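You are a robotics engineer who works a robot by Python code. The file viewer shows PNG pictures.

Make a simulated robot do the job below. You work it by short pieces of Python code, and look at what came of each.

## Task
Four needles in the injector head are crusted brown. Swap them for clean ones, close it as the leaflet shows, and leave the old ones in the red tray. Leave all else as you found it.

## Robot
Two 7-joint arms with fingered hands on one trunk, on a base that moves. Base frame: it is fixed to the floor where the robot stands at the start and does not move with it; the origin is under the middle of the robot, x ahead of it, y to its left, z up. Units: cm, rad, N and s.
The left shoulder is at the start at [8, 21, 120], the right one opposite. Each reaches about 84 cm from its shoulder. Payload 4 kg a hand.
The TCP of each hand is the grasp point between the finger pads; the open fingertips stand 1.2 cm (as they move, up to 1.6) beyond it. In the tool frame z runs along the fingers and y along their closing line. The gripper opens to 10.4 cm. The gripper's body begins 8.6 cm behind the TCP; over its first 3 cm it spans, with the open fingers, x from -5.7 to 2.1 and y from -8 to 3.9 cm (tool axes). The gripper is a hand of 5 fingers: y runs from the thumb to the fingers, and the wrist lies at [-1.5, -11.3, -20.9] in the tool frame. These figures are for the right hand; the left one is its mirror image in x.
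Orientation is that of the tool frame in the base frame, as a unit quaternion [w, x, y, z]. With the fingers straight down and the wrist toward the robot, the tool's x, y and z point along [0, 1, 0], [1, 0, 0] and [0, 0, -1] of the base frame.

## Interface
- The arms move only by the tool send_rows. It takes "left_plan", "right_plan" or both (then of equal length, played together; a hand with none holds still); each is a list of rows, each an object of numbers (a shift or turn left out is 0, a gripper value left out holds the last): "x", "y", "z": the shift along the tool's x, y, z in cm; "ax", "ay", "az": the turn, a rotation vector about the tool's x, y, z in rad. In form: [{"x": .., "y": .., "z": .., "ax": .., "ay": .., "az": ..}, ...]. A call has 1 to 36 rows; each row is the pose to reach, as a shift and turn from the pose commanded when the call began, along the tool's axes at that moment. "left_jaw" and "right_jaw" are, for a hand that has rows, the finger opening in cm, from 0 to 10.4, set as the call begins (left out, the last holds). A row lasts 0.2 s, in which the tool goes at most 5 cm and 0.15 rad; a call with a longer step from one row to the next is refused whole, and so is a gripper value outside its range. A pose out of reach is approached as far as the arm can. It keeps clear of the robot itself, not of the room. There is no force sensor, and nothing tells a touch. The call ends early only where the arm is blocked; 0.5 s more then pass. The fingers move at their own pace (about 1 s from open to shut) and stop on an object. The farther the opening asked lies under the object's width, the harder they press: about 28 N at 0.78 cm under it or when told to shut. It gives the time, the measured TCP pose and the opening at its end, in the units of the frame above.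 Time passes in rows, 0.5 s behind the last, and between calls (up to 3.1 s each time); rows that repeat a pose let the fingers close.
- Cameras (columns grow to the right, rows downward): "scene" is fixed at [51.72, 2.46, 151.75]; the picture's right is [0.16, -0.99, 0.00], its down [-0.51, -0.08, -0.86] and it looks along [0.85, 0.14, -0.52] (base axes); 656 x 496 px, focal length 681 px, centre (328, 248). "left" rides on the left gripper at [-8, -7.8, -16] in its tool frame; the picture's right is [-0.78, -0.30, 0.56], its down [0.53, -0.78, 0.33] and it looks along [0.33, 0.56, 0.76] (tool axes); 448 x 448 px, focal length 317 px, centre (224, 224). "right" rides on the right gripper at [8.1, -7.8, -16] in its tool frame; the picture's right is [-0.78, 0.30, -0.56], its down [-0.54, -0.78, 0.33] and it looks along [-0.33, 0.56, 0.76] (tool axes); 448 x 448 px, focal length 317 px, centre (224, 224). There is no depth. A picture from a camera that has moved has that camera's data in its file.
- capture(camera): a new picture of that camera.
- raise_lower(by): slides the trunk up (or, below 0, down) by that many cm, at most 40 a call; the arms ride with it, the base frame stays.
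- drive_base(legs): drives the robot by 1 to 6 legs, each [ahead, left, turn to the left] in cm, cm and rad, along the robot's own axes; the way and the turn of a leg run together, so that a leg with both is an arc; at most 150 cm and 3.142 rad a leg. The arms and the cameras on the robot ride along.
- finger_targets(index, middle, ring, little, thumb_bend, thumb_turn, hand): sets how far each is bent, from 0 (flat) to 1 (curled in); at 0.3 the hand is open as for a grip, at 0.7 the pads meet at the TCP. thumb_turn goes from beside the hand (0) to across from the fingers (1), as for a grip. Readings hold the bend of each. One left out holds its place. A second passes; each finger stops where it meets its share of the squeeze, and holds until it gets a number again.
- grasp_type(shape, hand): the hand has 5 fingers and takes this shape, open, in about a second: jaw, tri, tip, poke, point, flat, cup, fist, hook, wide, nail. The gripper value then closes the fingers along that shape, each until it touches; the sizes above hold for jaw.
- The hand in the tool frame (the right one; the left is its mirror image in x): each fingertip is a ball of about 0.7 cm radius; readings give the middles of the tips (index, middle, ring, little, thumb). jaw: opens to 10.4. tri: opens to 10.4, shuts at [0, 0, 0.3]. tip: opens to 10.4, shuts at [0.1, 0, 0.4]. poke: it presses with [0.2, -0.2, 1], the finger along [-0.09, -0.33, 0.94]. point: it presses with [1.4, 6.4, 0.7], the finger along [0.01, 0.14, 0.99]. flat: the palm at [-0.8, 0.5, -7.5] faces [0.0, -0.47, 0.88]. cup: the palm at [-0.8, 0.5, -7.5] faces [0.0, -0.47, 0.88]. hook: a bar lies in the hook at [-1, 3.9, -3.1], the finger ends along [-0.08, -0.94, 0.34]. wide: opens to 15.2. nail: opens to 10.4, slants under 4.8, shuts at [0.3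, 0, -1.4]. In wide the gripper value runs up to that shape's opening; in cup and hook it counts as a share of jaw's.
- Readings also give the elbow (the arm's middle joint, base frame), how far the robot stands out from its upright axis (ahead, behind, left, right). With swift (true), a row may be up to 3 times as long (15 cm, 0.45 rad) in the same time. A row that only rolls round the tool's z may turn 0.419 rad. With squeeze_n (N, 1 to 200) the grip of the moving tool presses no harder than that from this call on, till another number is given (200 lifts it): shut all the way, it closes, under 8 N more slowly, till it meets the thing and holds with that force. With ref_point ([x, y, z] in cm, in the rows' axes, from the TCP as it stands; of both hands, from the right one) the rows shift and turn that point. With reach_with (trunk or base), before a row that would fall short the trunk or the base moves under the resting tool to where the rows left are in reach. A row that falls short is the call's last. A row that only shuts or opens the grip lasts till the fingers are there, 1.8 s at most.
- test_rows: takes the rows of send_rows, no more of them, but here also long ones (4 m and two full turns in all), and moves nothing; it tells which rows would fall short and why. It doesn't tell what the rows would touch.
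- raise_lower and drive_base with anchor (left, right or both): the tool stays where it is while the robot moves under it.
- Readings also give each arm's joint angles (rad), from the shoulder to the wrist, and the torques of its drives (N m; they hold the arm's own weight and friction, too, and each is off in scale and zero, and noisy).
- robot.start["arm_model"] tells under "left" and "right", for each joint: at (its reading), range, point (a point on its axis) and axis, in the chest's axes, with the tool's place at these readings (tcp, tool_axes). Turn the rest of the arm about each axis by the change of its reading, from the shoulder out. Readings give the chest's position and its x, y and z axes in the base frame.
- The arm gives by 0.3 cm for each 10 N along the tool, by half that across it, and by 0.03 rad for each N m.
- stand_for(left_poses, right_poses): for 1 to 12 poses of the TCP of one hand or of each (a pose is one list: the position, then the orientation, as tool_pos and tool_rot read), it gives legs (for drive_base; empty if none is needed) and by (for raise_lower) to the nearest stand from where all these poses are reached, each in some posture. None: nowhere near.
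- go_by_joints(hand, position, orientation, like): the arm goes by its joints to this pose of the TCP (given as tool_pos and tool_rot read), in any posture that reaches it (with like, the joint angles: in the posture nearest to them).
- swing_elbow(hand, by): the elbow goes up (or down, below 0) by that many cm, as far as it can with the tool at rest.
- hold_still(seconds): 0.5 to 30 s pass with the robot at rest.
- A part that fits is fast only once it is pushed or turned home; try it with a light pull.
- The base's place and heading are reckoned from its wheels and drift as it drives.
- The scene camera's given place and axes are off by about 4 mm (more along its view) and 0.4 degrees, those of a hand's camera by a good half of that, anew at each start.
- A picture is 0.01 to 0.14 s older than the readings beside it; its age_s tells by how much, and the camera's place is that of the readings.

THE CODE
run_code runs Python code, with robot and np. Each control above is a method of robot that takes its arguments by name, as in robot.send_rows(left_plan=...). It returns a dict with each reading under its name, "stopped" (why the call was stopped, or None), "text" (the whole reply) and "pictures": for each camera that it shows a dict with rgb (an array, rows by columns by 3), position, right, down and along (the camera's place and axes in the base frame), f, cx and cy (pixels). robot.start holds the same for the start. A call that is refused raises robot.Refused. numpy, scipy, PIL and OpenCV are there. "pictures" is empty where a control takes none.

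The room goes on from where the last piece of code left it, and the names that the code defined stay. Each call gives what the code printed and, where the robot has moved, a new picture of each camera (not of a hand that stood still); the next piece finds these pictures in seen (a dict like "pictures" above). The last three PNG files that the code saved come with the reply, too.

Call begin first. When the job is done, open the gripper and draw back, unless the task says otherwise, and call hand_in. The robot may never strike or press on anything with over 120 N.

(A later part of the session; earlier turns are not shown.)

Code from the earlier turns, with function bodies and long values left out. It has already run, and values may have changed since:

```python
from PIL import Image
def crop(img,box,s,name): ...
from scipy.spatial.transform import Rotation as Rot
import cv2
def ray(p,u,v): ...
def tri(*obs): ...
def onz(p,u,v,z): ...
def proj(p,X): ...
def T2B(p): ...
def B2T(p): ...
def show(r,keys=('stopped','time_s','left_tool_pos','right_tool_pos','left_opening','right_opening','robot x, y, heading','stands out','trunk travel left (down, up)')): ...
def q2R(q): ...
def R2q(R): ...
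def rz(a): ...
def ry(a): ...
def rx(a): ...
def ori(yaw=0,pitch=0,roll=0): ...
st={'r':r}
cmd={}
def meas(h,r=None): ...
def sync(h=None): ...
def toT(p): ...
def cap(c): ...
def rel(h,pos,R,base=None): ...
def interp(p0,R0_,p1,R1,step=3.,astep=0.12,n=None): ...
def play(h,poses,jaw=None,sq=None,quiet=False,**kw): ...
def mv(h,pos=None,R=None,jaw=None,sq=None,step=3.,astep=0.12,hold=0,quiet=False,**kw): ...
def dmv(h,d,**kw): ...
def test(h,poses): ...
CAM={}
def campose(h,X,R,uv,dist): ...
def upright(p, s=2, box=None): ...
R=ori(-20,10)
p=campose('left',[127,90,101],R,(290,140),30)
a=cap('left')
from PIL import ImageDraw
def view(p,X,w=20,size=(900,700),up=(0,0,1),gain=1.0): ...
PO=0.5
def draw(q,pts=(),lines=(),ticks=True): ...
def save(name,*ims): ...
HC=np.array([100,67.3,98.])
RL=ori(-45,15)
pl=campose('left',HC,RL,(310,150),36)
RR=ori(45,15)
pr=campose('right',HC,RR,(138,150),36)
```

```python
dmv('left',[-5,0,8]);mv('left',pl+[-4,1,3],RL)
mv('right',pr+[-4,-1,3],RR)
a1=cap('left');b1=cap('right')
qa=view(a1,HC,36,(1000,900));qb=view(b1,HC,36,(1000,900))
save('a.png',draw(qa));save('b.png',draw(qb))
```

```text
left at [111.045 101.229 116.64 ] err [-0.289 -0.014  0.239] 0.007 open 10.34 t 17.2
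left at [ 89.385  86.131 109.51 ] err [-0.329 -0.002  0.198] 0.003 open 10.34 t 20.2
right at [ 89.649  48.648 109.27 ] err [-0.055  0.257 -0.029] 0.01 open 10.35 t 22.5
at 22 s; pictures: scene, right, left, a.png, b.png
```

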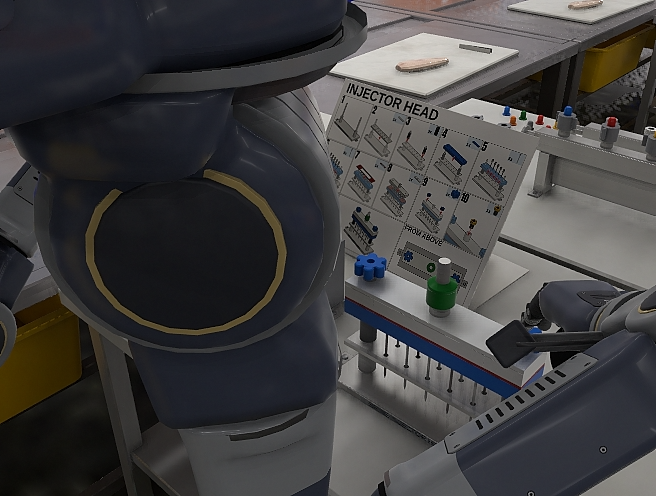

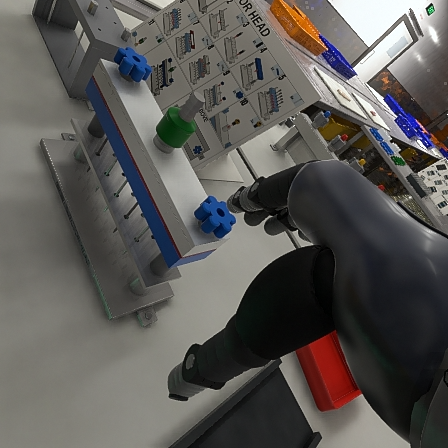

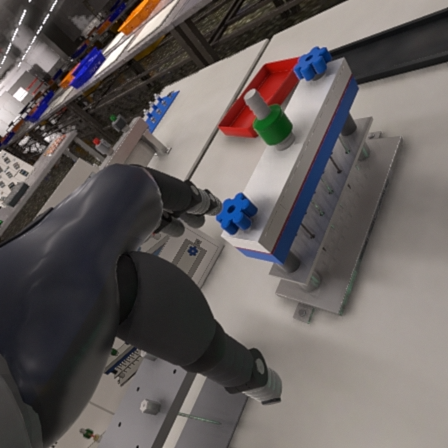

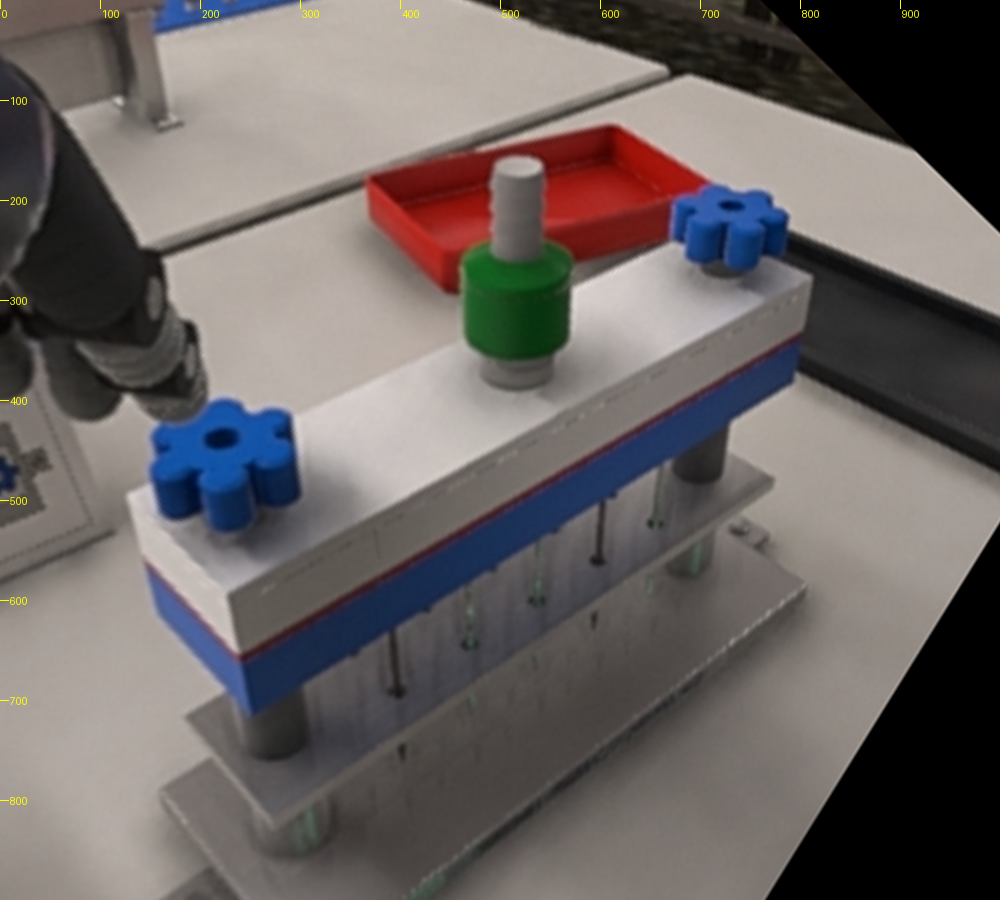

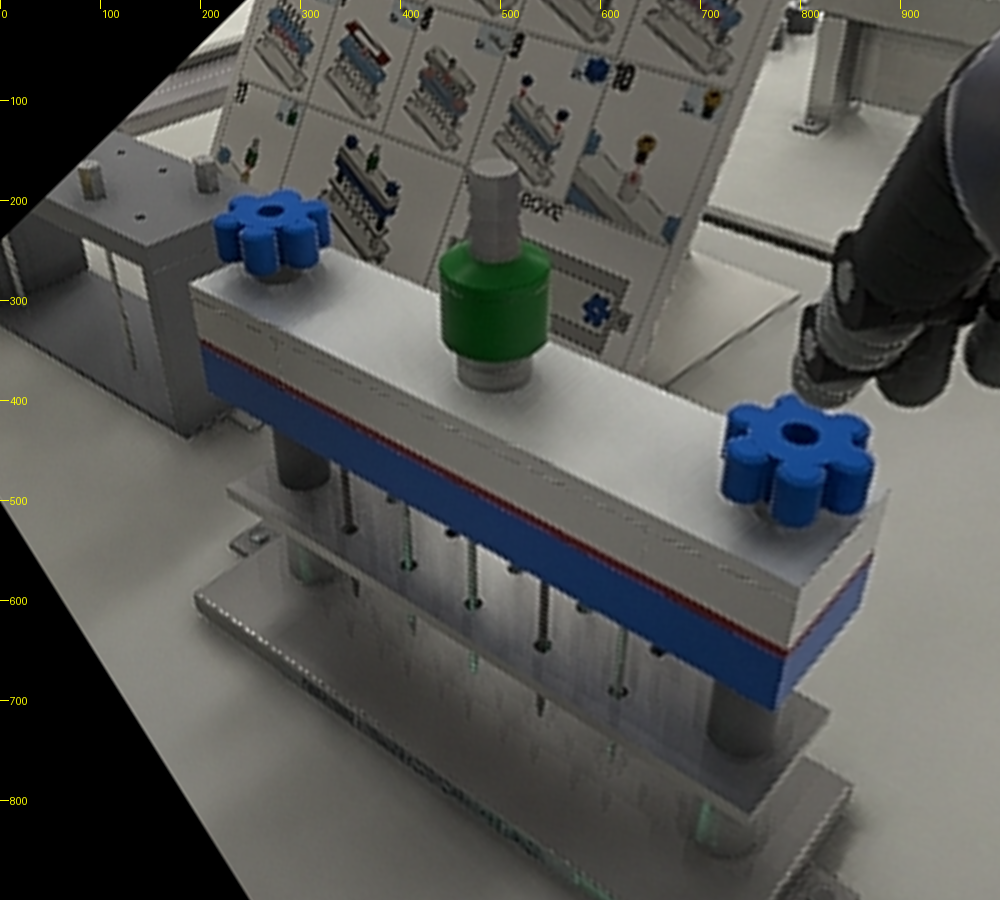

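```python
F={'knobL':((221,437),(270,211)),'knobR':((731,205),(799,433)),'nip':((518,165),(494,168)),
'covFL':((230,594),(190,285)),'covFR':((812,277),(800,588)),'gasFL':((241,657),(201,341)),'gasFR':((801,339),(787,653)),
'barFL':((250,714),(210,393)),'barFR':((794,380),(777,709)),'strFL':((271,816),(227,488)),'strFR':((774,480),(751,808)),
'h1':((396,692),(350,529)),'h2':((470,644),(408,566)),'h3':((537,601),(473,604)),'h4':((598,561),(542,646)),'h5':((656,523),(618,691))}
for k,(l,r_) in F.items(): print(k,*tri((qa,*l),(qb,*r_)))
print('covBL',onz(qa,127,493,102.2),'covBR',onz(qb,889,490,102.2))
```

```text
knobL [ 99.257  78.038 104.231] [0.02, 0.02]
knobR [ 99.64   56.177 104.278] [0.03, 0.03]
nip [ 99.452  67.06  108.943] [0.0, 0.0]
covFL [ 96.419  79.858 101.588] [0.07, 0.07]
covFR [ 96.916  54.174 101.669] [0.06, 0.06]
gasFL [96.469 79.876 99.096] [0.04, 0.04]
gasFR [96.968 54.19  98.986] [0.17, 0.17]
barFL [96.499 79.924 96.631] [0.0, 0.0]
barFR [96.934 54.077 96.883] [0.07, 0.07]
strFL [96.472 79.92  91.691] [0.02, 0.02]
strFR [96.98  54.252 91.807] [0.18, 0.18]
h1 [98.044 73.867 91.702] [0.05, 0.05]
h2 [98.041 70.462 91.739] [0.02, 0.02]
h3 [98.127 67.076 91.734] [0.06, 0.06]
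h4 [98.196 63.714 91.732] [0.05, 0.05]
h5 [98.239 60.306 91.798] [0.07, 0.07]
covBL [101.225  80.274 102.2  ] covBR [101.676  54.054 102.2  ]
at 22 s; pictures: none, as the robot has not moved
```

```python
KL=np.array([99.26,78.05,104.25]);KR=np.array([99.64,56.15,104.25])
mv('right',[94,52,116],ori(0,0))
def tips(h,r=None): return np.array((r or st['r'])[h+'_fingertips'])
def shape(h,s):
    r=robot.grasp_type(shape=s,hand=h);st['r']=r;return r
def grip(h,j,sq=None,quiet=False): return play(h,[cmd[h]],jaw=j,sq=sq,quiet=quiet)
for s in ['tri','tip','nail']:
    shape('right',s);print(s,'open',st['r']['right_opening'],tips('right').tolist(),st['r']['right_bend'])
    for j in [6,4,2,1]:
        grip('right',j,quiet=True);print('  ',j,st['r']['right_opening'],tips('right').tolist(),st['r']['right_bend'])
```

```text
right at [ 94.044  52.074 115.99 ] err [ 0.044  0.074 -0.01 ] 0.0 open 10.35 t 24.9
tri open 10.21 [[0.9, 5.8, 0.29], [-0.91, 5.91, 0.4], [-2.48, -0.86, -5.18], [-3.72, -0.88, -5.68], [0.06, -5.95, 0.17]] [0.31, 0.3, 0.93, 0.93, 0.3, 0.97]
   6 5.57 [[0.78, 3.45, 0.34], [-0.97, 3.57, 0.41], [-2.51, -0.77, -5.58], [-3.63, -0.75, -6.17], [0.01, -3.39, 0.24]] [0.49, 0.48, 0.95, 0.96, 0.48, 1.0]
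   4 3.92 [[0.89, 2.63, 0.32], [-0.82, 2.69, 0.41], [-2.51, -0.77, -5.58], [-3.63, -0.75, -6.17], [0.02, -2.7, 0.29]] [0.55, 0.55, 0.95, 0.97, 0.55, 1.0]
   2 1.97 [[0.93, 1.73, 0.42], [-0.82, 1.65, 0.25], [-2.51, -0.77, -5.58], [-3.72, -0.74, -6.24], [0.0, -1.75, 0.3]] [0.63, 0.63, 0.95, 0.96, 0.63, 1.0]
   1 1.03 [[0.77, 1.14, 0.36], [-0.94, 1.09, 0.41], [-2.5, -0.75, -5.47], [-3.56, -0.76, -6.21], [0.04, -1.11, 0.23]] [0.67, 0.67, 0.95, 0.96, 0.66, 1.0]
tip open 9.3 [[0.21, 5.8, 0.27], [-0.84, -0.52, -4.4], [-2.5, -0.75, -5.47], [-3.56, -0.76, -6.21], [0.01, -5.88, 0.21]] [0.31, 0.91, 0.95, 0.96, 0.33, 0.97]
   6 5.9 [[-0.01, 3.61, 0.37], [-0.9, -0.31, -4.69], [-2.5, -0.75, -5.47], [-3.56, -0.76, -6.21], [-0.02, -3.86, 0.31]] [0.47, 0.93, 0.95, 0.96, 0.47, 1.0]
   4 3.69 [[0.05, 2.14, 0.27], [-0.86, -0.36, -4.85], [-2.58, -0.68, -5.66], [-3.72, -0.75, -6.19], [0.13, -2.24, 0.21]] [0.59, 0.93, 0.95, 0.97, 0.57, 1.0]
   2 1.61 [[-0.05, 1.44, 0.41], [-0.86, -0.36, -4.85], [-2.58, -0.68, -5.66], [-3.59, -0.8, -6.21], [0.11, -1.42, 0.36]] [0.64, 0.93, 0.95, 0.96, 0.64, 1.0]
   1 1.02 [[0.05, 1.03, 0.38], [-0.88, -0.36, -4.64], [-2.52, -0.69, -5.55], [-3.59, -0.8, -6.21], [0.0, -1.17, 0.32]] [0.66, 0.93, 0.95, 0.96, 0.67, 1.0]
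nail open 9.21 [[0.03, 5.81, 0.17], [-0.88, -0.36, -4.64], [-2.52, -0.69, -5.55], [-3.59, -0.8, -6.21], [0.01, -5.76, 0.19]] [0.31, 0.93, 0.95, 0.96, 0.34, 0.98]
   6 6.0 [[0.03, 3.69, -0.51], [-0.88, -0.36, -4.64], [-2.52, -0.69, -5.55], [-3.59, -0.8, -6.21], [0.04, -3.68, -0.57]] [0.51, 0.93, 0.95, 0.96, 0.38, 1.0]
   4 4.06 [[0.08, 2.69, -1.47], [-0.88, -0.36, -4.64], [-2.52, -0.69, -5.55], [-3.59, -0.8, -6.21], [0.21, -2.76, -1.49]] [0.65, 0.93, 0.95, 0.96, 0.43, 1.0]
   2 1.91 [[0.29, 1.62, -1.49], [-0.95, -0.38, -4.8], [-2.53, -0.66, -5.56], [-3.59, -0.8, -6.21], [0.29, -1.66, -1.53]] [0.73, 0.93, 0.95, 0.96, 0.5, 1.0]
   1 0.85 [[0.27, 1.24, -1.43], [-0.95, -0.36, -4.7], [-2.52, -0.75, -5.54], [-3.59, -0.8, -6.21], [0.37, -1.21, -1.54]] [0.74, 0.93, 0.95, 0.96, 0.5, 1.0]
at 44 s; pictures: scene, right
```

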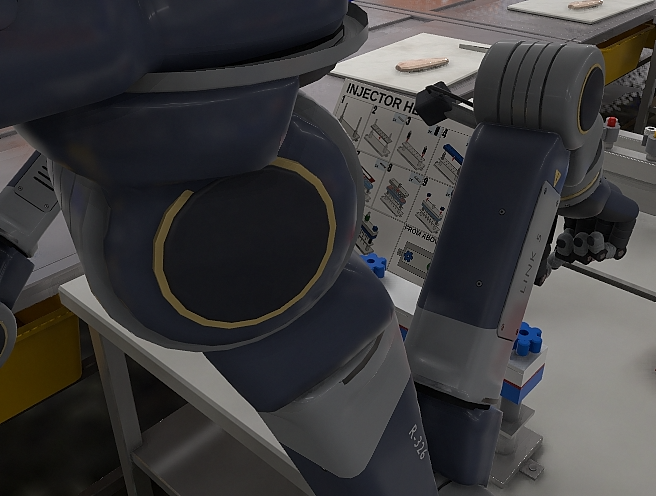

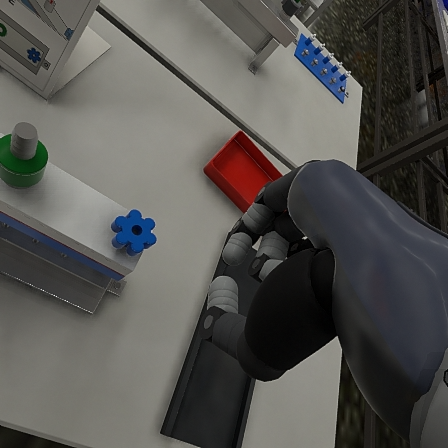

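```python
shape('right','tip')
def topview(p,X,w=8,size=600,gain=1.0):
    # picture laid on the level plane through X; up = +u, left = +v
    X=np.array(X,float);s=w/size
    M=np.c_[np.array([0,-s,0]),np.array([-s,0,0]),X+np.array([w/2,w/2,0])-p['position']]
    Kp=np.array([[p['f'],0,p['cx']-PO],[0,p['f'],p['cy']-PO],[0,0,1]])
    H=Kp@np.c_[p['right'],p['down'],p['along']].T@M
    im=cv2.warpPerspective(p['rgb'],H,(size,size),flags=cv2.INTER_CUBIC|cv2.WARP_INVERSE_MAP)
    return np.clip(im.astype(float)*gain,0,255).astype(np.uint8)
def tv(p,X,w=8,size=600,gain=1.0,grid=1.0):
    im=Image.fromarray(topview(p,X,w,size,gain));D=ImageDraw.Draw(im);n=int(w/2/grid)
    for i in range(-n,n+1):
        for j in range(-n,n+1):
            x=size/2+i*grid*size/w;y=size/2+j*grid*size/w;k=5 if i==j==0 else 1
            D.line([x-k,y,x+k,y],fill=(255,255,0));D.line([x,y-k,x,y+k],fill=(255,255,0))
    return im
b2=cap('right');a2=cap('left')
save('a.png',tv(b2,KR),tv(a2,KL))
for h,K in (('right',KR),('left',KL)):
    for sg in (1,-1):
        ps=[(K+[0,0,8],ori(0))]+[(K+[0,0,-1],ori(sg*y)) for y in range(0,200,15)]
        print(h,sg,test(h,ps))
```

```text
right 1 every row is in reach
right fingertips at the last pose, as now bent (base frame): [[108.5, -7.3, 103.1], [114.6, -8.4, 108.0], [115.4, -7.0, 108.8], [115.9, -6.0, 109.5], [119.6, -11.1, 103.2]]
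right -1 every row is in reach
right fingertips at the last pose, as now bent (base frame): [[110.1, -4.8, 103.1], [114.9, -8.9, 108.0], [116.3, -8.0, 108.8], [117.2, -7.4, 109.5], [117.9, -13.7, 103.3]]
left 1 every row is in reach
left fingertips at the last pose, as now bent (base frame): [[120.5, 11.7, 103.0], [119.8, 10.1, 102.9], [119.2, 8.5, 103.3], [119.0, 7.0, 105.2], [131.4, 7.3, 103.1]]
left -1 left hand would fall short: row 15 (row 15: joint 4 at its end (1 is at the shoulder); short by 0.1 cm and 0.105 rad; another posture of the arm reaches the last pose; with reach_with the robot looks for a place from which the rows are in reach)
left fingertips at the last pose, as now bent (base frame): [[122.4, 14.0, 103.0], [121.1, 12.9, 102.9], [119.7, 11.9, 103.3], [118.8, 10.7, 105.2], [129.7, 4.8, 103.1]]
at 47 s; pictures: scene, right, a.png
```

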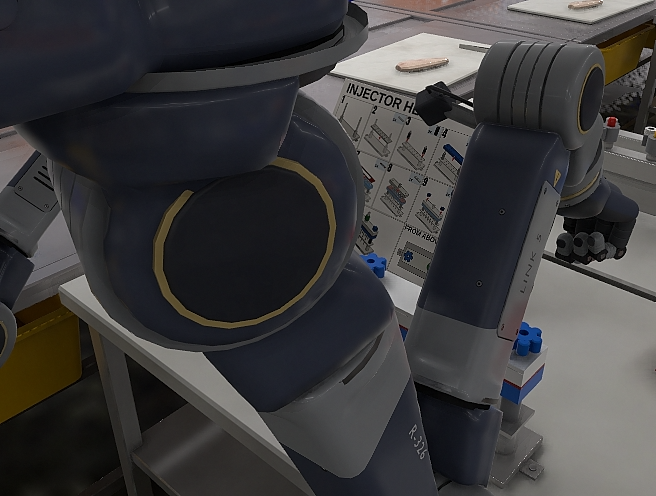

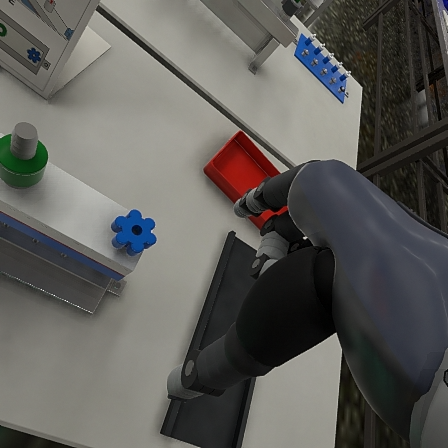

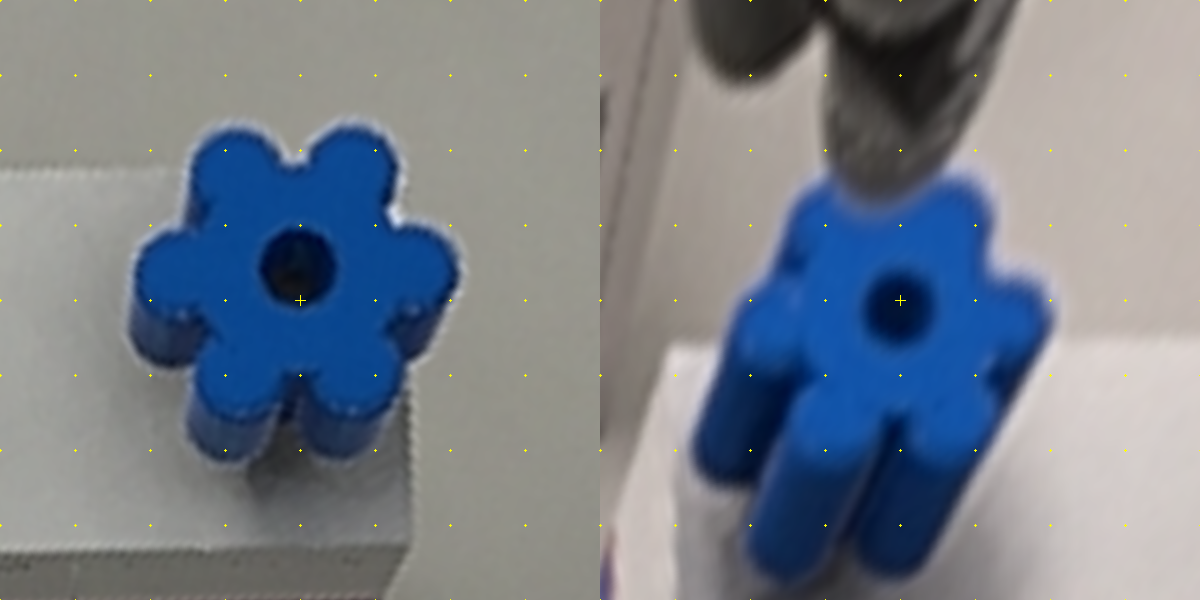

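```python
cal=[a1,b1,a2,b2]
mv('left',[92,98,120],ori(-20,5),quiet=True)
for yaw,pit,X,uv,d in [(0,0,KR,(170,200),25),(-40,0,KR,(130,140),30),(-70,0,KR,(120,100),33),(35,0,KR,(200,120),34),(70,0,KR,(120,200),28),(100,0,KR,(140,120),33),(30,25,HC+[0,0,6],(110,140),36),(0,10,HC+[0,0,6],(110,120),40)]:
    R=ori(yaw,pit);p=campose('right',X,R,uv,d);p[2]=max(p[2],113.5)
    mv('right',p,R,hold=1);cal.append(cap('right'))
mv('right',[92,38,120],ori(20,5),quiet=True)
save('a.png',*[Image.fromarray(c['rgb']) for c in cal[4:8]]);save('b.png',*[Image.fromarray(c['rgb']) for c in cal[8:12]])
```

```text
right at [ 93.656  52.078 113.53 ] err [0.003 0.137 0.03 ] 0.002 open 9.16 t 51.9
right at [ 85.266  56.174 113.57 ] err [-0.09   0.078  0.07 ] 0.005 open 9.16 t 54.7
right at [ 83.266  65.889 113.54 ] err [-0.145  0.178  0.04 ] 0.005 open 9.16 t 57.2
right at [ 88.086  42.029 113.53 ] err [-0.045 -0.018  0.03 ] 0.005 open 9.16 t 62.0
right at [104.153  48.416 113.7  ] err [-0.192  0.21   0.2  ] 0.004 open 9.16 t 64.6
right at [110.357  44.448 113.55 ] err [-1.234  0.798  0.05 ] 0.088 open 9.16 t 67.2
right at [ 89.382  51.508 113.76 ] err [-0.698  2.657  0.26 ] 0.086 open 9.16 t 71.1
right at [ 84.032  55.196 114.82 ] err [ 3.788  0.392 -0.739] 0.195 open 9.16 t 72.9
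at 76 s; pictures: scene, right, left, a.png, b.png
```

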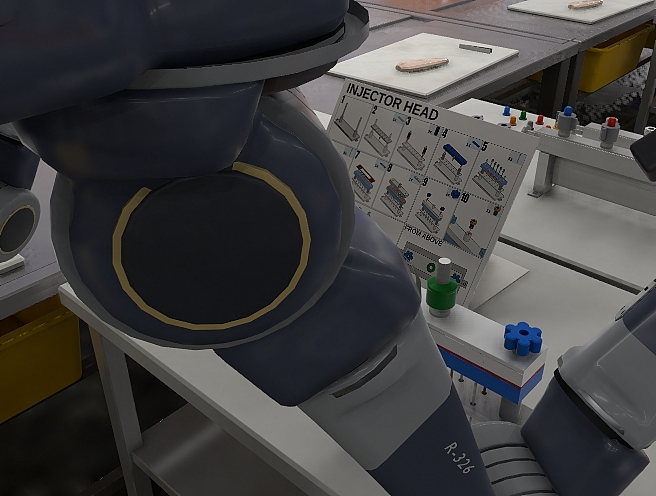

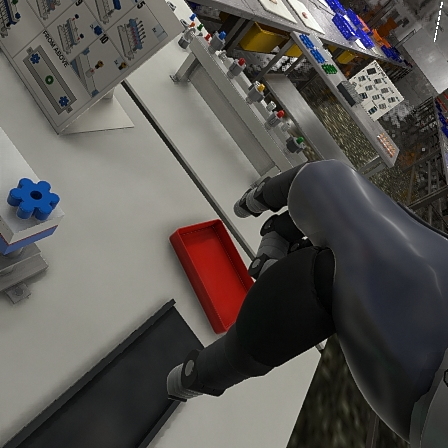

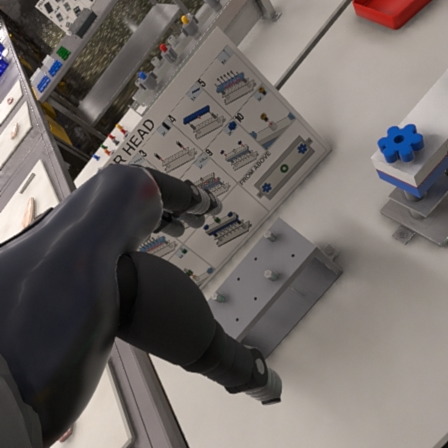

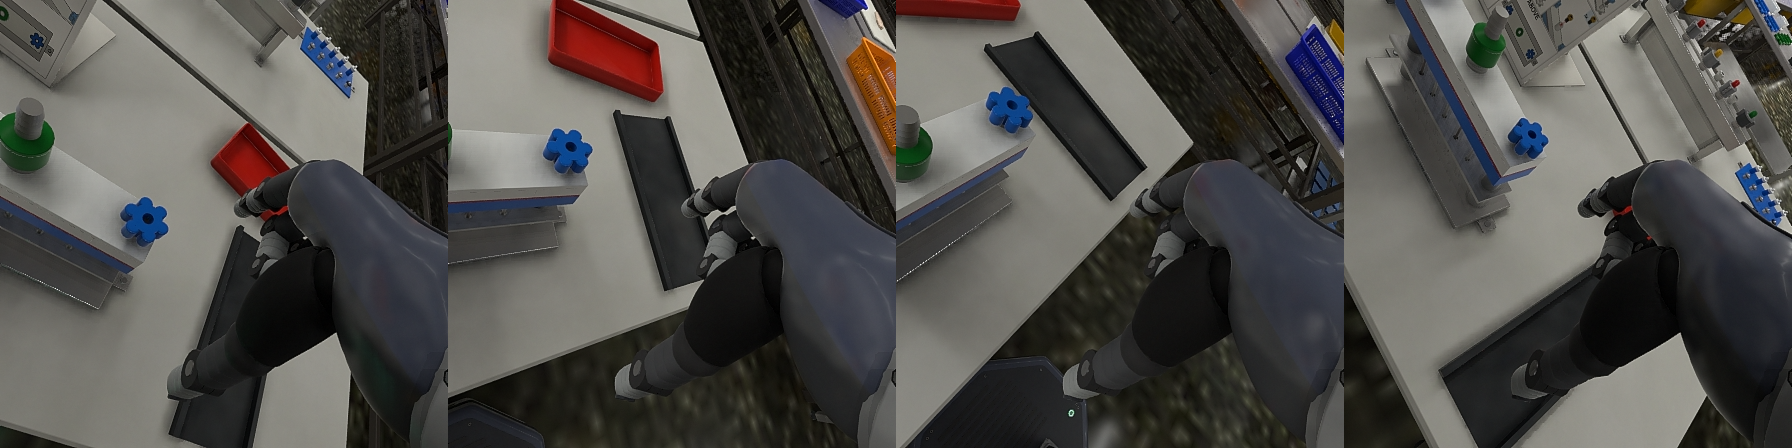

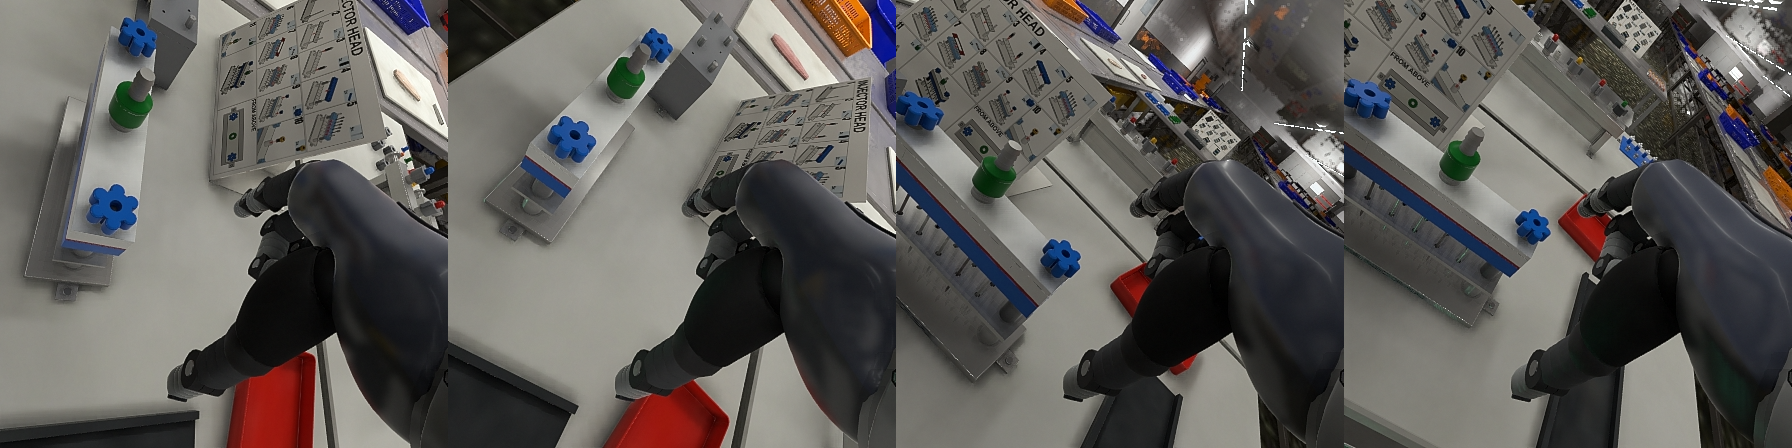

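```python
shape('left','tip')
for yaw,pit,X,uv,d in [(0,0,KR,(170,200),25),(-40,0,KR,(130,140),30),(-70,0,KR,(120,100),33),(35,0,KR,(200,120),34),(70,0,KR,(120,200),28),(100,0,KR,(140,120),33),(30,25,HC+[0,0,6],(110,140),36),(0,10,HC+[0,0,6],(110,120),40)]:
    X=KL if X is KR else X
    R=ori(-yaw,pit);p=campose('left',X,R,(448-uv[0],uv[1]),d);p[2]=max(p[2],113.5)
    mv('left',p,R,hold=1);cal.append(cap('left'))
mv('left',[92,98,120],ori(-20,5),quiet=True)
save('a.png',*[Image.fromarray(c['rgb']) for c in cal[12:16]]);save('b.png',*[Image.fromarray(c['rgb']) for c in cal[16:20]])
```

```text
left at [ 92.995  82.161 113.52 ] err [-0.333 -0.075  0.02 ] 0.009 open 9.8 t 81.0
left at [ 84.868  78.06  113.51 ] err [-0.17 -0.05  0.01] 0.006 open 9.8 t 84.0
left at [ 82.88   68.355 113.52 ] err [-0.208 -0.165  0.02 ] 0.005 open 9.8 t 86.4
left at [ 87.553  92.025 113.63 ] err [-0.218 -0.058  0.13 ] 0.007 open 9.8 t 91.8
left at [103.657  85.886 113.74 ] err [-0.303 -0.045  0.24 ] 0.004 open 9.8 t 94.4
left at [110.985  90.365 113.68 ] err [-0.174 -0.141  0.18 ] 0.015 open 9.8 t 96.7
left at [ 89.734  85.256 113.36 ] err [-0.369 -0.426 -0.14 ] 0.017 open 9.8 t 100.7
left at [ 79.815  78.931 115.47 ] err [-0.485 -0.81  -0.106] 0.016 open 9.8 t 103.1
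at 106 s; pictures: scene, left, a.png, b.png
```

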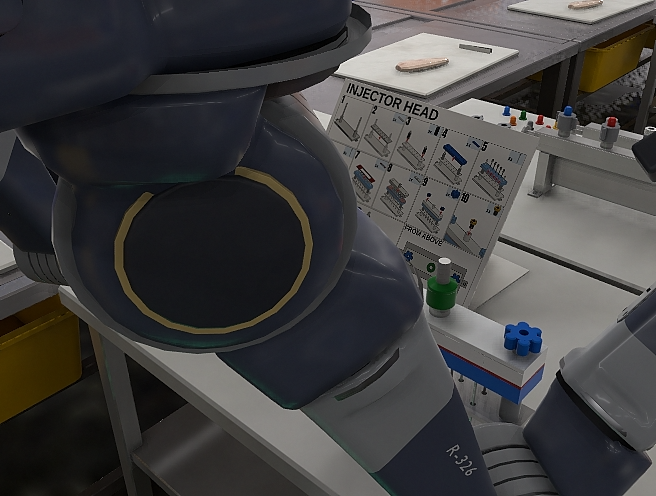

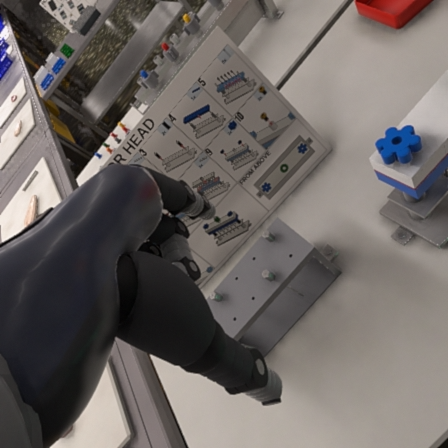

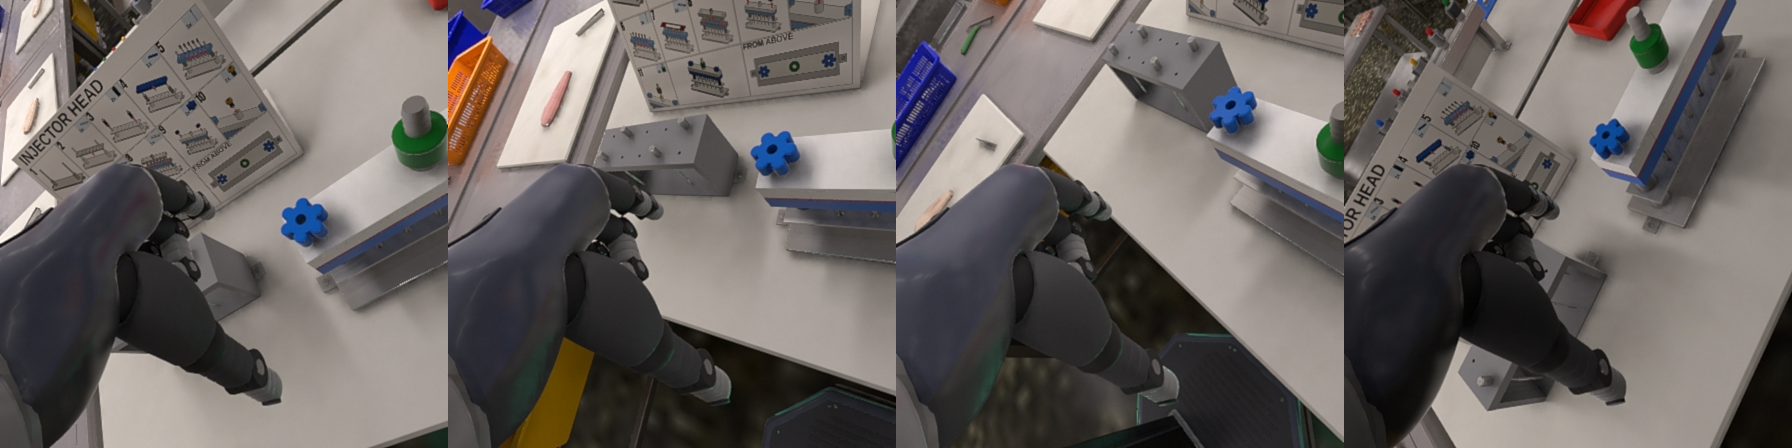

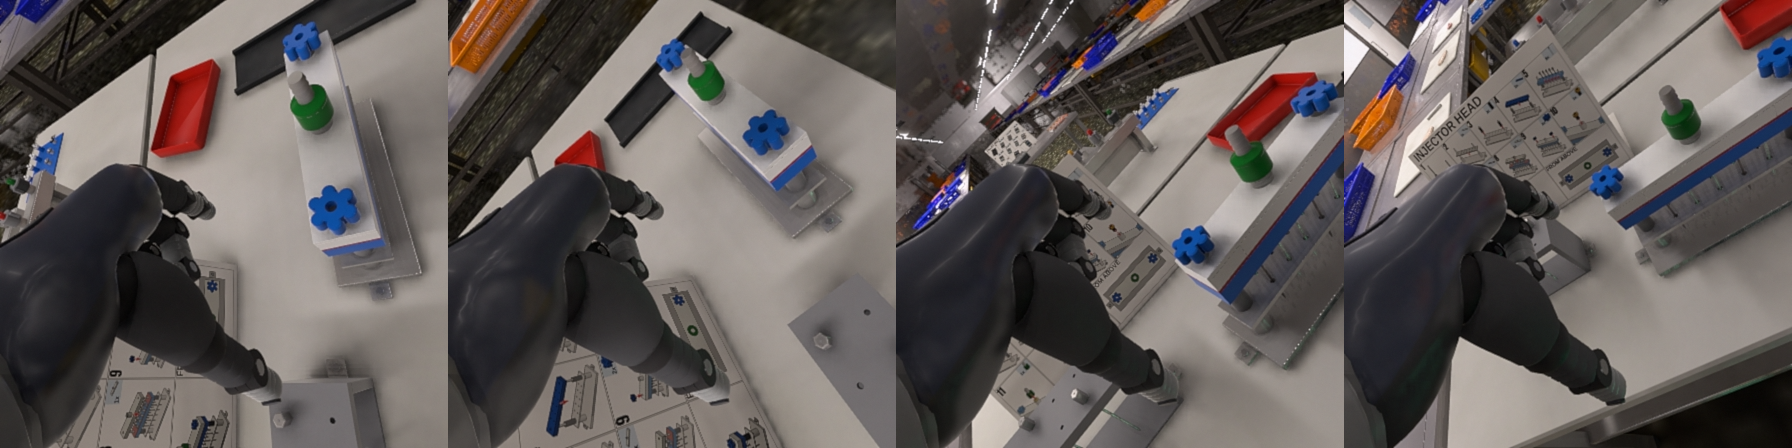

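```python
print(st['r']['text'])
sync();print(cmd)
def knobfind(p,K,w=8,size=200,dbg=False):
    uv=proj(p,K)
    if not(18<uv[0]<430 and 18<uv[1]<430): return None
    im=topview(p,K,w,size).astype(float);b=im[...,2];bl=(b-im[...,0]>25)&(b>1.6*im[...,0])
    if bl.sum()<3000: return None
    g=cv2.GaussianBlur(b,(0,0),2);s=size/w
    yy,xx=np.mgrid[-25:26,-25:26];rr=np.hypot(xx,yy)/s
    ker=(rr<0.42)/(rr<0.42).sum()*-1.+((rr>0.6)&(rr<0.95))/((rr>0.6)&(rr<0.95)).sum()
    bb=np.where(bl|(im.sum(2)<120),b,0)
    sc=cv2.filter2D(bb,-1,ker);m=cv2.blur(bl.astype(float),(51,51));sc=sc*(m>0.7)
    y,x=np.unravel_index(sc.argmax(),sc.shape)
    Y,X=np.mgrid[:size,:size]
    for it in range(4):
        rr=np.hypot(X-x,Y-y)/s;ring=np.median(b[(rr>0.65)&(rr<0.95)]);core=np.median(b[rr<0.35])
        wgt=np.clip((ring-b)/(ring-core)*2-0.5,0,1)*(rr<0.75);x=(wgt*X).sum()/wgt.sum();y=(wgt*Y).sum()/wgt.sum()
    Xw=np.array(K)+np.array([w/2-y/s,w/2-x/s,0])
    return Xw,proj(p,Xw),np.sqrt(wgt.sum()/np.pi)/s
obs=[]
for i,c in enumerate(cal):
    for j,K in enumerate((KL,KR)):
        f=knobfind(c,K)
        if f: print(i,c['cam'],j,f[0]-K,round(f[2],2));obs.append((i,j,f[1]))
```

```text
time_s: 106.0
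left_tool_pos: [130.44, 29.81, 119.99]
left_tool_rot: [0.041, 0.948, 0.315, 0.014]
left_opening: 9.8
left_shape: tip
left_bend: [0.31, 0.93, 0.95, 0.96, 0.3, 0.97]
left_fingertips: [[0.0, 5.86, 0.15], [0.89, -0.41, -4.67], [2.44, -0.8, -5.46], [3.63, -0.83, -6.22], [-0.08, -5.99, 0.23]]
left_joint angles: [0.201, 0.541, 0.222, 2.089, 0.421, -2.023, -0.475]
left_joint torques: [-0.26, 13.36, 0.89, 1.37, 0.21, 1.48, 0.19]
left_elbow: [110.05, 40.88, 113.15]
right_tool_pos: [103.23, -21.36, 120.38]
right_tool_rot: [0.085, 0.737, 0.668, 0.059]
right_opening: 9.16
right_shape: tip
right_bend: [0.31, 0.93, 0.95, 0.96, 0.35, 0.97]
right_fingertips: [[-0.06, 5.8, 0.21], [-0.95, -0.36, -4.7], [-2.52, -0.75, -5.54], [-3.59, -0.8, -6.21], [-0.05, -6.0, 0.07]]
right_joint angles: [0.592, 0.642, 0.007, 1.789, 0.738, -1.829, -0.663]
right_joint torques: [0.34, 7.49, -0.09, 2.56, 0.5, 0.58, 0.07]
right_elbow: [80.69, -3.98, 114.73]
left joints allow a turn about the tool's z of: [3.316, -4.189]
trunk travel left (down, up): [-77.4, 6.6]
robot x, y, heading: [79.07, 32.81, -0.575]
stands out: [56.3, 27.0, 36.1, 45.6]
chest position: [79.45, 32.8, 139.77]
chest axes: [[0.8382, -0.5454, -0.0028], [0.5454, 0.8382, -0.0006], [0.0026, -0.001, 1.0]]
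{'left': (array([ 91.413,  97.709, 119.99 ]), array([[ 0.329,  0.941,  0.082],
       [ 0.944, -0.328, -0.028],
       [ 0.001,  0.087, -0.996]])), 'right': (array([ 97.502,  40.075, 120.38 ]), array([[-0.473,  0.86 ,  0.192],
       [ 0.881,  0.468,  0.074],
       [-0.027,  0.204, -0.979]]))}
0 left 0 [-0.109  0.034  0.   ] 0.47
0 left 1 [-0.029  0.048  0.   ] 0.46
1 right 0 [ 0.029 -0.012  0.   ] 0.49
1 right 1 [0.078 0.025 0.   ] 0.5
2 left 0 [-0.115  0.027  0.   ] 0.47
2 left 1 [-0.036  0.037  0.   ] 0.46
3 right 1 [0.43  0.034 0.   ] 0.51
4 right 1 [ 0.349 -0.119  0.   ] 0.51
5 right 1 [ 0.298 -0.191  0.   ] 0.5
6 right 1 [ 0.041 -0.207  0.   ] 0.49
7 right 1 [0.122 0.034 0.   ] 0.5
8 right 0 [0.08  0.216 0.   ] 0.5
8 right 1 [0.141 0.157 0.   ] 0.51
9 right 0 [-0.042  0.044  0.   ] 0.49
9 right 1 [0.023 0.079 0.   ] 0.51
10 right 0 [0.192 0.043 0.   ] 0.5
10 right 1 [ 0.194 -0.056  0.   ] 0.5
11 right 0 [0.251 0.129 0.   ] 0.51
11 right 1 [ 0.259 -0.014  0.   ] 0.5
12 left 0 [-0.071 -0.193  0.   ] 0.48
13 left 0 [-0.096 -0.056  0.   ] 0.49
14 left 0 [-0.04   0.057  0.   ] 0.49
15 left 0 [-0.044  0.001  0.   ] 0.47
16 left 0 [-0.031 -0.048  0.   ] 0.48
16 left 1 [-0.008 -0.142  0.   ] 0.48
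17 left 0 [-0.19  -0.079  0.   ] 0.49
17 left 1 [0.971 3.435 0.   ] 0.53
18 left 0 [ 0.084 -0.002  0.   ] 0.47
18 left 1 [ 0.124 -0.05   0.   ] 0.47
19 left 0 [0.141 0.002 0.   ] 0.47
at 106 s; pictures: none, as the robot has not moved
```

```python
from scipy.optimize import least_squares
obs=[o for o in obs if not(o[0]==17 and o[1]==1)]
for c in cal:
    p,R=c['L' if c['cam']=='left' else 'R'];Rc=R.T@np.c_[c['right'],c['down'],c['along']]
    print(c['cam'],R.T@(c['position']-p),np.degrees(Rot.from_matrix(CAM[c['cam']][1].T@Rc).as_rotvec()))
COR={'left':np.zeros(6),'right':np.zeros(6)}
def corr(c,x=None):
    x=COR[c['cam']] if x is None else x
    raw=c.get('raw') or {k:c[k] for k in('position','right','down','along')}
    Rc=np.c_[raw['right'],raw['down'],raw['along']];q=dict(c);q['raw']=raw
    q['position']=raw['position']+Rc@x[:3];Rn=Rc@Rot.from_rotvec(np.radians(x[3:6])).as_matrix()
    q['right'],q['down'],q['along']=Rn.T
    return q
def res(x):
    K=x[12:18].reshape(2,3);out=[]
    for i,j,uv in obs:
        c=corr(cal[i],x[:6] if cal[i]['cam']=='left' else x[6:12]);out+=list((proj(c,K[j])-uv)/0.7)
    return np.r_[out,x[:12]/0.25]
s=least_squares(res,np.r_[np.zeros(12),KL,KR]);print(s.x[:6],s.x[6:12],s.x[12:].reshape(2,3));print((s.fun[:-12]*0.7).reshape(-1,2).round(1).tolist())
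print(np.sqrt(np.diag(np.linalg.inv(s.jac.T@s.jac))))
```

```text
left [ -8.204  -7.894 -15.891] [ 0.199 -0.063 -0.066]
right [  7.958  -7.877 -15.927] [ 0.108 -0.106  0.022]
left [ -8.204  -7.894 -15.891] [ 0.202 -0.059 -0.069]
right [  8.04   -7.733 -15.879] [ 0.073  0.055 -0.072]
right [  7.904  -7.738 -15.889] [ 0.021  0.024 -0.113]
right [  7.961  -7.837 -15.954] [ 0.049 -0.105 -0.116]
right [  8.04   -8.037 -15.928] [ 0.138  0.213 -0.146]
right [  8.251  -7.813 -15.971] [-0.091  0.064  0.053]
right [  7.912  -7.693 -15.877] [-0.018  0.016 -0.034]
right [  8.042  -7.821 -15.93 ] [-0.033 -0.076 -0.089]
right [  8.172  -8.056 -15.855] [-0.048  0.202  0.029]
right [  8.072  -7.965 -15.973] [0.007 0.211 0.057]
left [ -8.21   -7.853 -15.846] [0.314 0.15  0.05 ]
left [ -8.172  -8.053 -15.993] [0.126 0.056 0.065]
left [ -7.922  -7.896 -15.865] [ 0.379 -0.061 -0.025]
left [ -8.027  -7.894 -15.989] [ 0.077  0.109 -0.024]
left [ -8.013  -7.693 -16.026] [ 0.109  0.135 -0.136]
left [ -8.305  -7.621 -15.88 ] [0.077 0.004 0.117]
left [ -8.046  -7.889 -16.156] [0.175 0.052 0.095]
left [ -7.965  -7.717 -15.984] [0.199 0.024 0.178]
[-0.048  0.049  0.074 -0.145  0.226  0.019] [-0.116  0.321 -0.141  0.06  -0.003 -0.037] [[ 99.204  78.051 104.054]
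 [ 99.722  56.057 103.991]]
[[0.2, -0.6], [-0.1, -0.4], [0.1, -0.6], [0.2, -0.4], [0.1, -0.5], [-0.2, -0.3], [0.2, 1.3], [-0.9, -0.2], [0.4, 0.6], [-0.1, -0.8], [0.4, 0.1], [-0.5, 0.3], [-0.1, 0.2], [0.1, -0.2], [0.4, 0.3], [-0.4, -0.6], [-0.3, -0.8], [0.6, 0.8], [-0.0, 0.1], [-1.7, 0.4], [-0.4, -0.8], [0.4, -0.0], [0.2, -0.5], [0.5, -0.2], [-0.6, 0.7], [-0.5, 1.0], [1.1, 0.3], [0.7, 0.2], [0.4, 0.6]]
[0.11  0.109 0.118 0.177 0.177 0.139 0.11  0.108 0.108 0.17  0.166 0.131 0.029 0.033 0.117 0.029 0.034 0.118]
at 106 s; pictures: none, as the robot has not moved
```

```python
COR['left']=s.x[:6].copy();COR['right']=s.x[6:12].copy();KL,KR=s.x[12:].reshape(2,3).copy()
for h in('left','right'):
    ps=[];Rs=[]
    for c in cal:
        if c['cam']==h:
            p,R=c['L' if h=='left' else 'R'];ps.append(R.T@(c['position']-p));Rs.append(R.T@np.c_[c['right'],c['down'],c['along']])
    CAM[h]=(np.mean(ps,0),Rot.from_matrix(np.array(Rs)).mean().as_matrix());print(CAM[h][0],np.std(ps,0))
def fromtool(c):
    p,R=c['L' if c['cam']=='left' else 'R'];q=dict(c);q['position']=p+R@CAM[c['cam']][0];q['right'],q['down'],q['along']=(R@CAM[c['cam']][1]).T;return q
cal0=cal;cal=[fromtool(c) for c in cal0]
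s2=least_squares(res,np.r_[np.zeros(12),KL,KR]);print(np.std(s.fun[:-12])*.7,np.std(s2.fun[:-12])*.7,s2.x)
cal=cal0
```

```text
[ -8.107  -7.84  -15.952] [0.121 0.12  0.091]
[  8.035  -7.857 -15.918] [0.105 0.12  0.039]
0.5469896910602261 0.6855707113185767 [ -0.098   0.035  -0.023   0.018   0.061  -0.08    0.079   0.217  -0.206   0.107  -0.102  -0.047  99.24   78.087 104.308  99.721  56.068 104.26 ]
at 106 s; pictures: none, as the robot has not moved
```

```python
cal=[]
def avgcam(c):
    t=fromtool(c);q=dict(c);q['position']=(c['position']+t['position'])/2
    R=Rot.from_matrix(np.array([np.c_[c['right'],c['down'],c['along']],np.c_[t['right'],t['down'],t['along']]])).mean().as_matrix()
    q['right'],q['down'],q['along']=R.T;return q
cal=[avgcam(c) for c in cal0]
s=least_squares(res,np.r_[np.zeros(12),KL,KR]);print(np.std(s.fun[:-12])*.7,s.x)
COR['left']=s.x[:6].copy();COR['right']=s.x[6:12].copy();KL,KR=s.x[12:].reshape(2,3).copy()
cap0=cap
def cap(c):
    p=cap0(c)
    return p if c=='scene' else corr(avgcam(p))
def blend(h,k=0.5):
    p,R=meas(h);p0,R0_=cmd[h];a=Rot.from_matrix(R0_.T@R).as_rotvec()
    if np.linalg.norm(p-p0)>0.7 or np.linalg.norm(a)>0.03: k=1;print('  resync',h,p-p0,a,[l for l in st['r']['text'].split('\n') if 'short' in l or 'block' in l])
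    cmd[h]=(p0+k*(p-p0),R0_@Rot.from_rotvec(a*k).as_matrix())
def go(h,pos=None,R=None,k=0.4,**kw):
    ok=mv(h,pos,R,**kw);blend(h,k);return ok
go('left',[88,88,108],ori(-45,20))
go('right',KR+[0,0,10],ori(0),jaw=6.5)
print(test('right',[(KR+[0,0,3],ori(-59))]+[(KR+[0,0,-0.7],ori(y)) for y in range(-59,122,15)]))
go('right',KR+[0,0,3],ori(-59),hold=1)
go('right',KR+[0,0,3],ori(-59))
b=cap('right');a=cap('left')
save('a.png',draw(view(b,KR,14,(700,700)),[KR]),draw(view(a,KR,20,(700,700)),[KR,cmd['right'][0]]))
print(B2T(st['r']['right_elbow']),st['r']['right_joint angles'])
```

```text
0.46471530032595554 [ -0.072   0.04    0.028  -0.061   0.141  -0.03   -0.018   0.269  -0.172   0.086  -0.052  -0.042  99.222  78.068 104.184  99.722  56.063 104.127]
left at [ 87.939  87.772 108.05 ] err [-0.061 -0.228  0.05 ] 0.007 open 9.8 t 110.0
right at [ 99.93   56.206 114.09 ] err [ 0.208  0.143 -0.037] 0.006 open 6.73 t 112.0
every row is in reach
right fingertips at the last pose, as now bent (base frame): [[114.2, -5.4, 102.9], [114.9, -9.7, 108.0], [116.5, -10.1, 108.8], [117.7, -10.3, 109.4], [113.8, -13.3, 103.0]]
right at [ 99.642  56.132 106.97 ] err [-0.08   0.069 -0.157] 0.007 open 6.73 t 114.8
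right at [ 99.698  56.05  107.21 ] err [-0.024 -0.014  0.083] 0.002 open 6.73 t 115.6
[ 69.353  52.667 113.43 ] [-0.147, 0.548, -0.288, 1.499, -0.522, -1.892, 1.248]
at 117 s; pictures: scene, right, left, a.png
```

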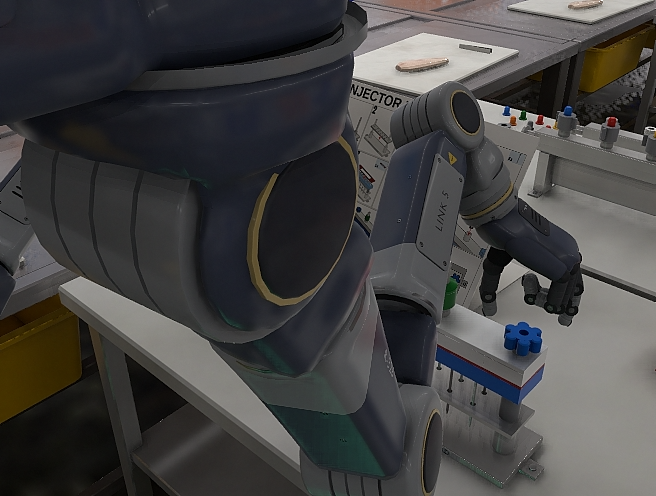

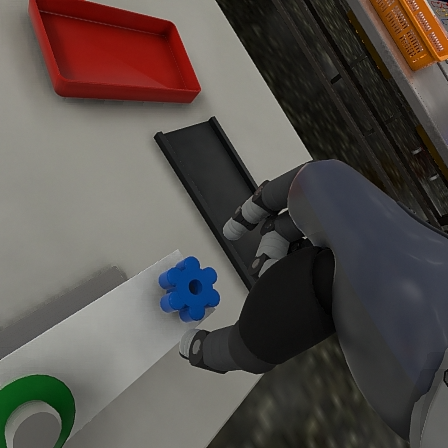

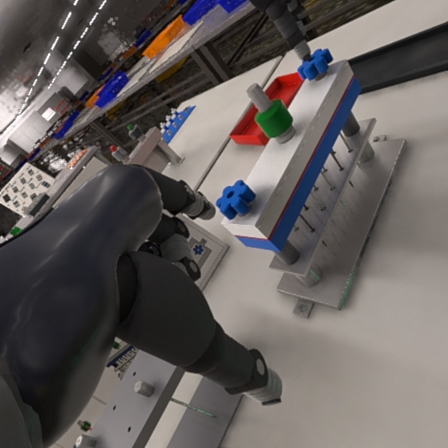

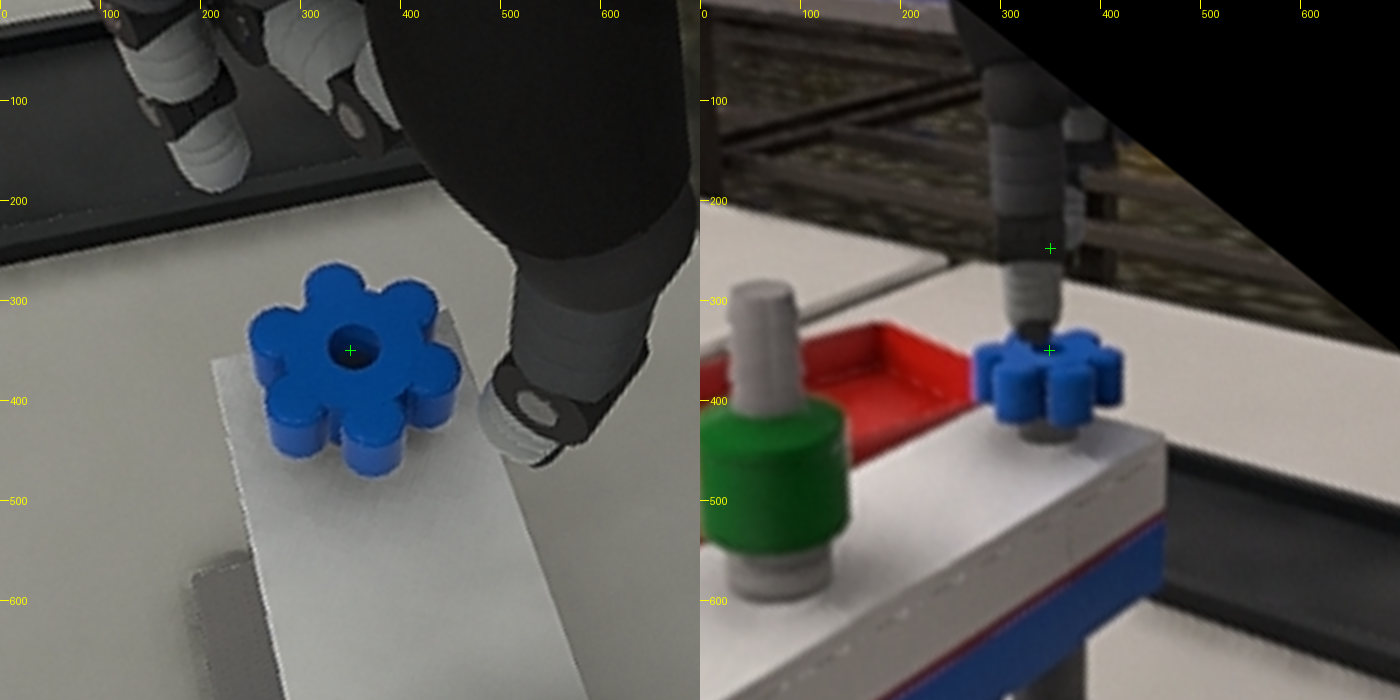

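```python
go('right',[KR[0],KR[1],103.5],ori(-59),jaw=6,step=1.5,hold=1)
grip('right',2.0,sq=12);print(tips('right')[[0,4]])
b=cap('right');a=cap('left')
save('a.png',draw(view(b,KR,14,(700,700)),[KR]),draw(view(a,KR,16,(700,700)),[KR,cmd['right'][0]]))
```

```text
right at [ 99.706  56.091 103.41 ] err [-0.016  0.028 -0.09 ] 0.005 open 5.98 t 119.8
right at [ 99.692  56.022 103.37 ] err [-0.023 -0.053 -0.094] 0.003 open 2.91 t 121.6
[[ 0.1   2.19  0.43]
 [ 0.03 -2.25  0.26]]
at 123 s; pictures: scene, right, a.png
```

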